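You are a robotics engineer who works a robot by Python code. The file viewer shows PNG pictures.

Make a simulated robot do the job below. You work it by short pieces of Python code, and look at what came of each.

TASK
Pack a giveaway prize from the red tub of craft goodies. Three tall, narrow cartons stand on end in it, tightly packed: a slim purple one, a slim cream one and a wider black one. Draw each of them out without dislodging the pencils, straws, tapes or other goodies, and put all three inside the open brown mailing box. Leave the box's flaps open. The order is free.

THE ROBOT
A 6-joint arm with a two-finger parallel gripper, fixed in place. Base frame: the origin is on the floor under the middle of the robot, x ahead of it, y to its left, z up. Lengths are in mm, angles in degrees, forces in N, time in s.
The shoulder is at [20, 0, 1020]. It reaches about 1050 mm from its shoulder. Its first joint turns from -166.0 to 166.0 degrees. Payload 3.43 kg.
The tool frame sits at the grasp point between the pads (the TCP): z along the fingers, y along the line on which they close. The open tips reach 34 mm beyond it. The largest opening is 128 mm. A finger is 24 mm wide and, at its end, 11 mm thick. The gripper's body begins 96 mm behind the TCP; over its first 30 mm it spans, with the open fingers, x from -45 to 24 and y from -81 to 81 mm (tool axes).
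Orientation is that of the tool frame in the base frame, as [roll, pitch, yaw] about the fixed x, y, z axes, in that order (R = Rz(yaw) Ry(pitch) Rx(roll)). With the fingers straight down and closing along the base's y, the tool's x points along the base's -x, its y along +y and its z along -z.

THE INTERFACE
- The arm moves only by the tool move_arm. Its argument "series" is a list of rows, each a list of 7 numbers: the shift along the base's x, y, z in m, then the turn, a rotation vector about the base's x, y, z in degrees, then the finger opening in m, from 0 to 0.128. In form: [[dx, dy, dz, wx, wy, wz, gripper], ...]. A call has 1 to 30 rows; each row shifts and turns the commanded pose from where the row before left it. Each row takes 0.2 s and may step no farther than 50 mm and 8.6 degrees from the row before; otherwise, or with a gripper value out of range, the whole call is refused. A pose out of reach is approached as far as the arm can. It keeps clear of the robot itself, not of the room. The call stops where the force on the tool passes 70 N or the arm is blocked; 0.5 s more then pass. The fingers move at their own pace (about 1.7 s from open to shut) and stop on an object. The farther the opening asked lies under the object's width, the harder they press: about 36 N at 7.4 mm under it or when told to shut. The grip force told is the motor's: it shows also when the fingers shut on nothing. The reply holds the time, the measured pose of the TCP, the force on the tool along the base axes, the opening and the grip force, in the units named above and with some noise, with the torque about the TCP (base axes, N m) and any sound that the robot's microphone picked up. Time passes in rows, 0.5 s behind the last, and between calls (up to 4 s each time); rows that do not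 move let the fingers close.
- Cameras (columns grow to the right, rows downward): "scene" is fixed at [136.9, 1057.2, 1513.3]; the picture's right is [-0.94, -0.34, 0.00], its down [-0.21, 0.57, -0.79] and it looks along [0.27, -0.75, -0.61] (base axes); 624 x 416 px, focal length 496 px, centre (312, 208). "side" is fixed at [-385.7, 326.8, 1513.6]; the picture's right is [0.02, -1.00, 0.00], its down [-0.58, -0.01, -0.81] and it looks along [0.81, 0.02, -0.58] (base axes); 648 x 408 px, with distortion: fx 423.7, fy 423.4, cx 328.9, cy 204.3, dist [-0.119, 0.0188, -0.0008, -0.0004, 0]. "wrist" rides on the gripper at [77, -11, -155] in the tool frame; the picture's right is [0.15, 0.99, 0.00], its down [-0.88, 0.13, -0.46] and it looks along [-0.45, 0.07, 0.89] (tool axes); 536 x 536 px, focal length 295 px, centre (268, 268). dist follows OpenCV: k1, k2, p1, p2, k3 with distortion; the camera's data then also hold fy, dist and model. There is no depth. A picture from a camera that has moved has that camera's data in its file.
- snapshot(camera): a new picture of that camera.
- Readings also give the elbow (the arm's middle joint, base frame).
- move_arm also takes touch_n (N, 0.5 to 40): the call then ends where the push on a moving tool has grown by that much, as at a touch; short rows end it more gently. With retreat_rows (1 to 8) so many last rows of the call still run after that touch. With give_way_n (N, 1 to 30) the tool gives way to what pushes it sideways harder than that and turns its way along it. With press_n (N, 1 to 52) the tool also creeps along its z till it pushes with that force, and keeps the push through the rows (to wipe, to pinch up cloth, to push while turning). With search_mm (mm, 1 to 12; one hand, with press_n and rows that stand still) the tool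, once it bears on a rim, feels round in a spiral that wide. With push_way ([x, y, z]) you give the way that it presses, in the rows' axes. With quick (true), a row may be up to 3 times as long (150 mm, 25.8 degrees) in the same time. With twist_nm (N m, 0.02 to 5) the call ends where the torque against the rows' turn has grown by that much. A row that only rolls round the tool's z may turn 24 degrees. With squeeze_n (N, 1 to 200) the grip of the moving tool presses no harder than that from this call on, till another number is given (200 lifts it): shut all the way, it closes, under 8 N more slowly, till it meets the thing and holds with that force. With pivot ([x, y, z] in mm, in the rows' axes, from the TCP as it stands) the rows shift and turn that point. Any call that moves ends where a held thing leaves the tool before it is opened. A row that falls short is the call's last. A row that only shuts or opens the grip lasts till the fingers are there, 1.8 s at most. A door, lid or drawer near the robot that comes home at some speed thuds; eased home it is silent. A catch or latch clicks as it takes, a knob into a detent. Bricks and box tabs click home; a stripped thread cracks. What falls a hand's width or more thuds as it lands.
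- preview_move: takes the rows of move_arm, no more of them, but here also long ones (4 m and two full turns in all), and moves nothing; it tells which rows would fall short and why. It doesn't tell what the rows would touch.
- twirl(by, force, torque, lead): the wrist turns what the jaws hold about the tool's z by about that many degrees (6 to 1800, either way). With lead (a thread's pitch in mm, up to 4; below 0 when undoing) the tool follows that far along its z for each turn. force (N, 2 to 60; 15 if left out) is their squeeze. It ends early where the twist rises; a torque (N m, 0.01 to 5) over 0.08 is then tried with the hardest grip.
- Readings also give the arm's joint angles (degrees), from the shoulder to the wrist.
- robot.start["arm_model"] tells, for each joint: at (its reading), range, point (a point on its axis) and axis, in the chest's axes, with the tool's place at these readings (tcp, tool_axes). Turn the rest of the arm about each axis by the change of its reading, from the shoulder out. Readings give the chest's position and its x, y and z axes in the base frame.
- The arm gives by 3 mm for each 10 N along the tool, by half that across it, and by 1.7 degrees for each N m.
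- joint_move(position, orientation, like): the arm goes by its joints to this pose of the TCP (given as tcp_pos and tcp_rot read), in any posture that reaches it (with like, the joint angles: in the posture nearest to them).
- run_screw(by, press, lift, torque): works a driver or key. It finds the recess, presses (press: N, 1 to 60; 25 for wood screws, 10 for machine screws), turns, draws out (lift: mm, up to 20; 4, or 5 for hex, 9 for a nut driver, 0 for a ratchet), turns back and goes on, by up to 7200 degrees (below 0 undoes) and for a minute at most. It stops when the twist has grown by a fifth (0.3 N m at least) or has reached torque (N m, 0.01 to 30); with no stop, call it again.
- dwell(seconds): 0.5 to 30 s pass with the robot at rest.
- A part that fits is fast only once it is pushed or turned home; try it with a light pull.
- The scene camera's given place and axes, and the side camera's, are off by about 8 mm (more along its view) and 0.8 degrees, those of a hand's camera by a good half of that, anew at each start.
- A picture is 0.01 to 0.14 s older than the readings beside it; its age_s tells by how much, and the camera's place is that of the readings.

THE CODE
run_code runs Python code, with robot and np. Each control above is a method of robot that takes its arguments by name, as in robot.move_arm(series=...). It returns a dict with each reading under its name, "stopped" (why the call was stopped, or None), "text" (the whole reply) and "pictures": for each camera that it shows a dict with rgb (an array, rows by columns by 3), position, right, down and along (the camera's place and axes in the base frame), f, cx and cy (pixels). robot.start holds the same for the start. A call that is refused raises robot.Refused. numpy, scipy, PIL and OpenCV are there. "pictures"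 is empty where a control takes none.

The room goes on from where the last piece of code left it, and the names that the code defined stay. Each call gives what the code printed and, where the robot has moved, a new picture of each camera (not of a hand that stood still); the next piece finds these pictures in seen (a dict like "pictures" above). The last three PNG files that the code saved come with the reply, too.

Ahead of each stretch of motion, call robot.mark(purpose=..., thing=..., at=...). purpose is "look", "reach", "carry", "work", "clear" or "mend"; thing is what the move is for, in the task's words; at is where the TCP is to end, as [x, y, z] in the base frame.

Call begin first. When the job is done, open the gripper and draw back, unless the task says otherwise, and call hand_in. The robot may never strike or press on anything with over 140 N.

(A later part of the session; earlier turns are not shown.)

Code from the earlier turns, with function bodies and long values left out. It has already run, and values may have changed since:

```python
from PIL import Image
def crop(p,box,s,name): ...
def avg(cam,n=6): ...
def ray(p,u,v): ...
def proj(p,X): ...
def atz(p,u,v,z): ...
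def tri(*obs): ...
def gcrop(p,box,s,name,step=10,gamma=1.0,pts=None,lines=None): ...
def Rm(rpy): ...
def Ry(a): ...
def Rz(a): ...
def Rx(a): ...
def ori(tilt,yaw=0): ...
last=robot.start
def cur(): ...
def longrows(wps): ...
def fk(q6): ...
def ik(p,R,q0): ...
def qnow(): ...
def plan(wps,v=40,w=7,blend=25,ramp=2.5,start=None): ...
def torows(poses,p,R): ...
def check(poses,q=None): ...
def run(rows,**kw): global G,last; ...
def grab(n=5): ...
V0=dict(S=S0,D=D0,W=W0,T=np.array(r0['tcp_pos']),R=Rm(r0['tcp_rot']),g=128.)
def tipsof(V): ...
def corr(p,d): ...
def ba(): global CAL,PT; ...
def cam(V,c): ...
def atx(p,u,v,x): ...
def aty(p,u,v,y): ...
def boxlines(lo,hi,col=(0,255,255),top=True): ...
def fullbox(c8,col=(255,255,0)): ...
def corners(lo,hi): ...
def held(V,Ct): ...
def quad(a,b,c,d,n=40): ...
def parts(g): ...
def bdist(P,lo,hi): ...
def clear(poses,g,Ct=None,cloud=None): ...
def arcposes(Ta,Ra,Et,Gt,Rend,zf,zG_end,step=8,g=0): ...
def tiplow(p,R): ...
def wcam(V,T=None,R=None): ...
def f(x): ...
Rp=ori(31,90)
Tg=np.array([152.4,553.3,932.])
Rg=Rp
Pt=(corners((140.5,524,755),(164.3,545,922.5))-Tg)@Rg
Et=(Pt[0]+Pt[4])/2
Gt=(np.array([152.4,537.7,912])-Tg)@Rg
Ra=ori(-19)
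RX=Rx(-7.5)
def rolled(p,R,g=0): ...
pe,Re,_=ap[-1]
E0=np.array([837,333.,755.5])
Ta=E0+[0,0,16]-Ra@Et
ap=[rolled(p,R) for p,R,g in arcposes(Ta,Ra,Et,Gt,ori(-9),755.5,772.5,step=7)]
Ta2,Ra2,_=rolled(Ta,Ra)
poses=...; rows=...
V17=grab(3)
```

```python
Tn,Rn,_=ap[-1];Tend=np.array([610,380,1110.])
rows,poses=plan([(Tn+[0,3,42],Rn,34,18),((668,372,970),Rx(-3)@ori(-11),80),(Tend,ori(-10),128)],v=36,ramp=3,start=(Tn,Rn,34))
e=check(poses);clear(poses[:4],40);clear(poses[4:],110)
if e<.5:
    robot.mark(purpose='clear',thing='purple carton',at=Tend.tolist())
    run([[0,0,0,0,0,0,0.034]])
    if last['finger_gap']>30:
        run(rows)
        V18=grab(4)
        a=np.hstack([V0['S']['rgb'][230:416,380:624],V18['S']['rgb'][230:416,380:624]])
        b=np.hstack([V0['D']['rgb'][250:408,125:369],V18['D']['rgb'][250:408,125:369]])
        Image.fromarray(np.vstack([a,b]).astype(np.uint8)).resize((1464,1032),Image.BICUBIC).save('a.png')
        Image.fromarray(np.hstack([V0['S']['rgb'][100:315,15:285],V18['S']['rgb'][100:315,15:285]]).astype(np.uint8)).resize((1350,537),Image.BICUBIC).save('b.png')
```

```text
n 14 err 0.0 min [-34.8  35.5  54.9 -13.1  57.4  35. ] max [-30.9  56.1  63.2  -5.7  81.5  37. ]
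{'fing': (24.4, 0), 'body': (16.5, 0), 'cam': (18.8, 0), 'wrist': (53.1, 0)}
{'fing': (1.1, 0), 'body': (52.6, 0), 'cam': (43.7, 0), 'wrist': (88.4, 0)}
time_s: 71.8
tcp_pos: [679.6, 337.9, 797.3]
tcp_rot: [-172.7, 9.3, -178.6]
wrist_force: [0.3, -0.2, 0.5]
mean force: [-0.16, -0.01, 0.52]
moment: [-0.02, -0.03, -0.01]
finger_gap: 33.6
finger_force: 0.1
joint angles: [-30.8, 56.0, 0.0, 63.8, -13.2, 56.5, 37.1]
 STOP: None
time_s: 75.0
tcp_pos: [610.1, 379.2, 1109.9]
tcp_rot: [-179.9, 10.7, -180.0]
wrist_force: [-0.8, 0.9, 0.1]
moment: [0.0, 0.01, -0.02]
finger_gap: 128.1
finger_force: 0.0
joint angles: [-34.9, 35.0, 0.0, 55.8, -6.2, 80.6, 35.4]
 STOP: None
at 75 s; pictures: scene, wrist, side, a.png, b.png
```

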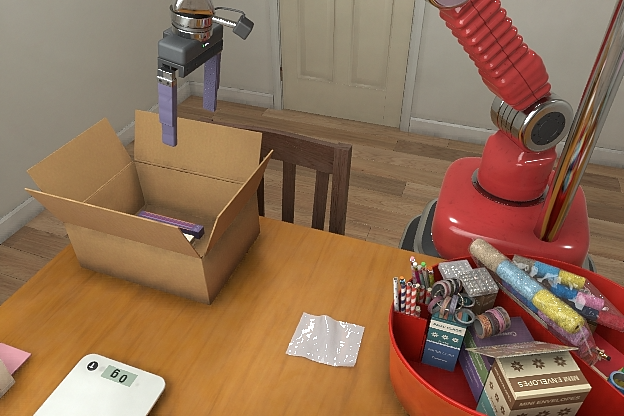

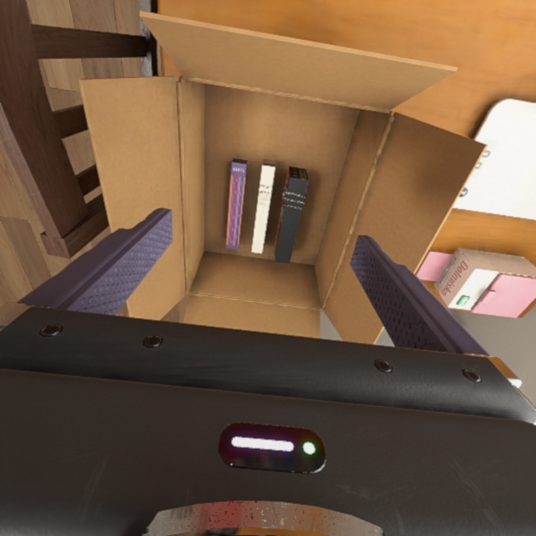

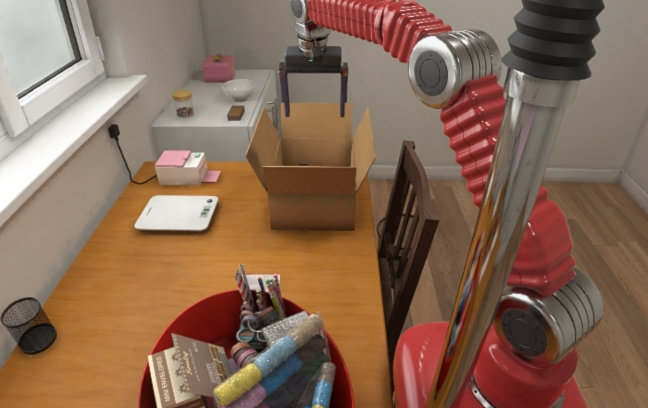

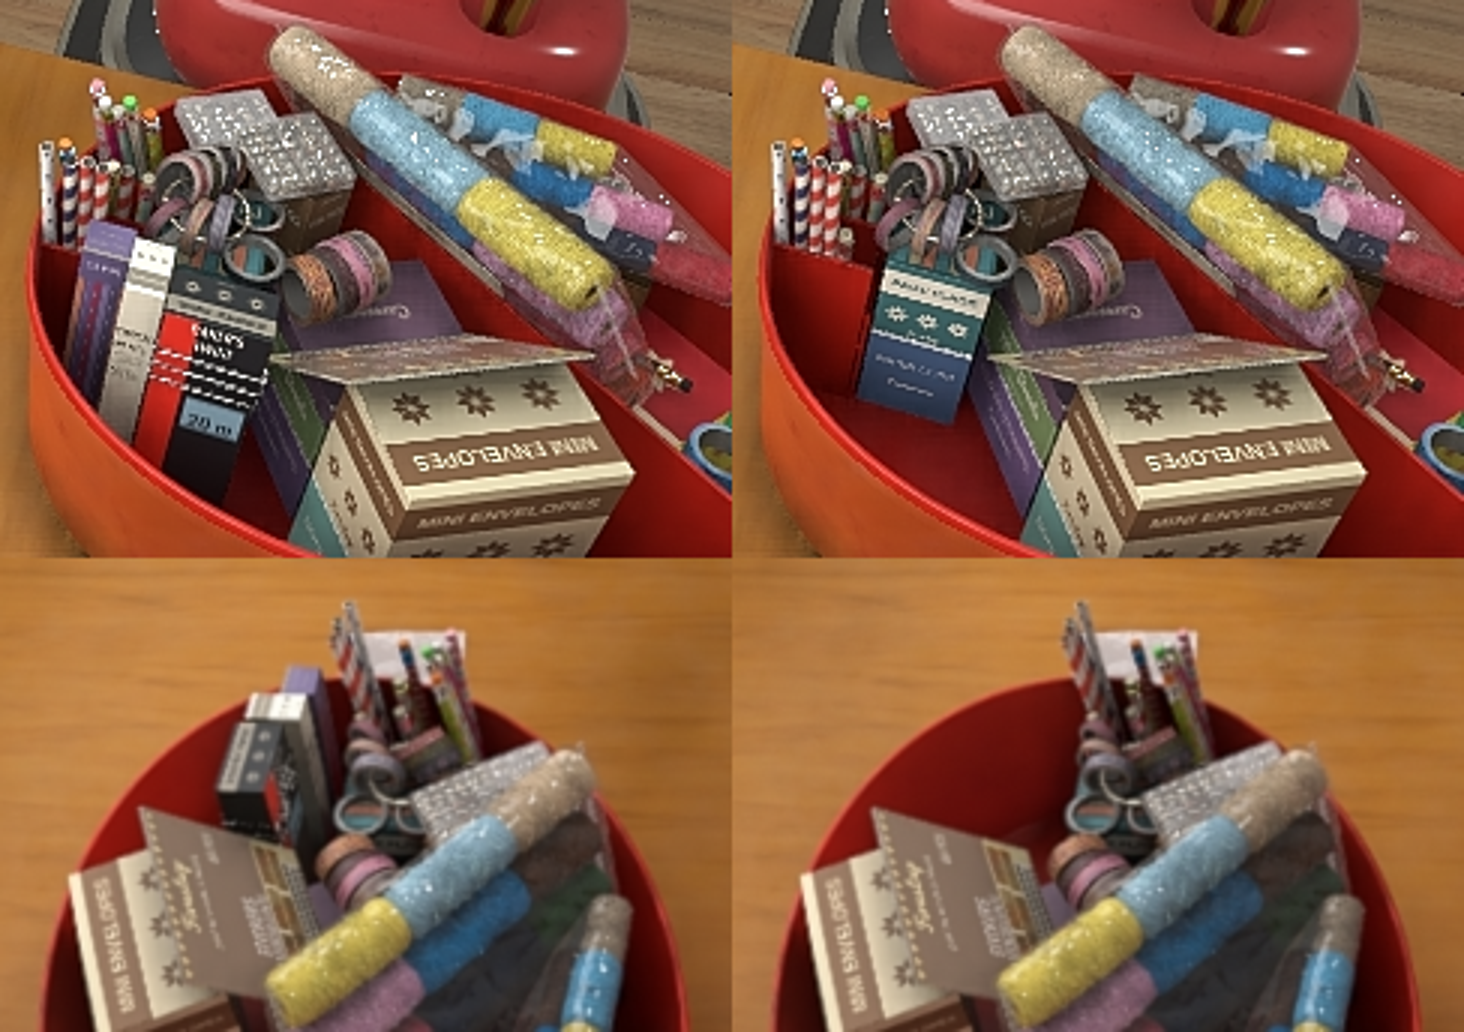

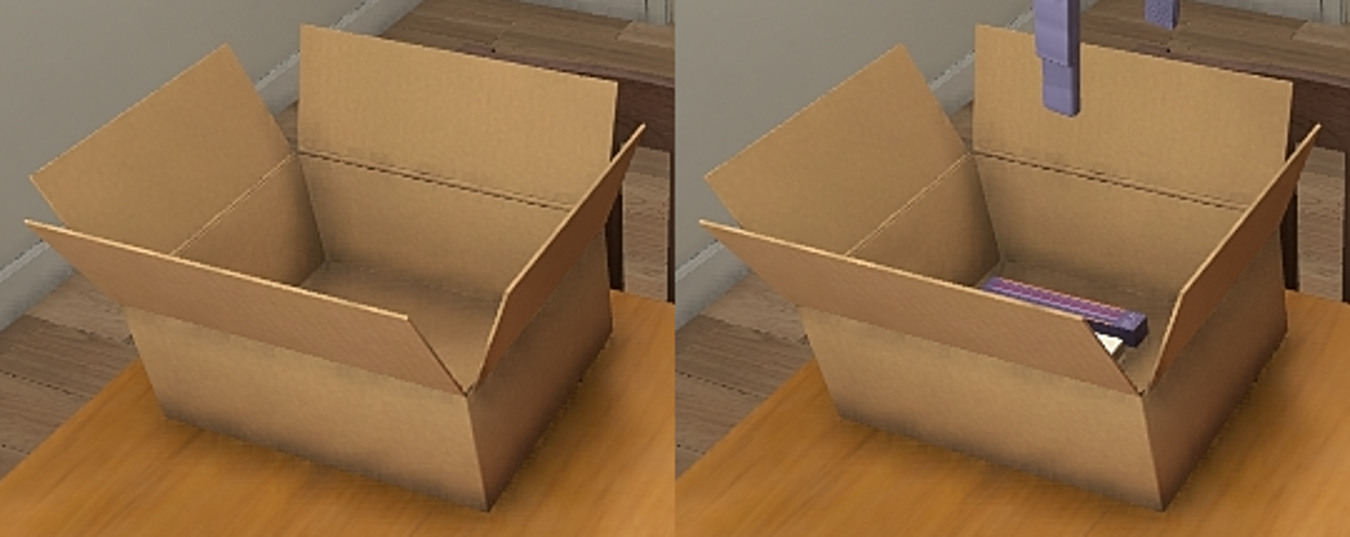

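Request:
hand_in()

```text
Handed in.
```

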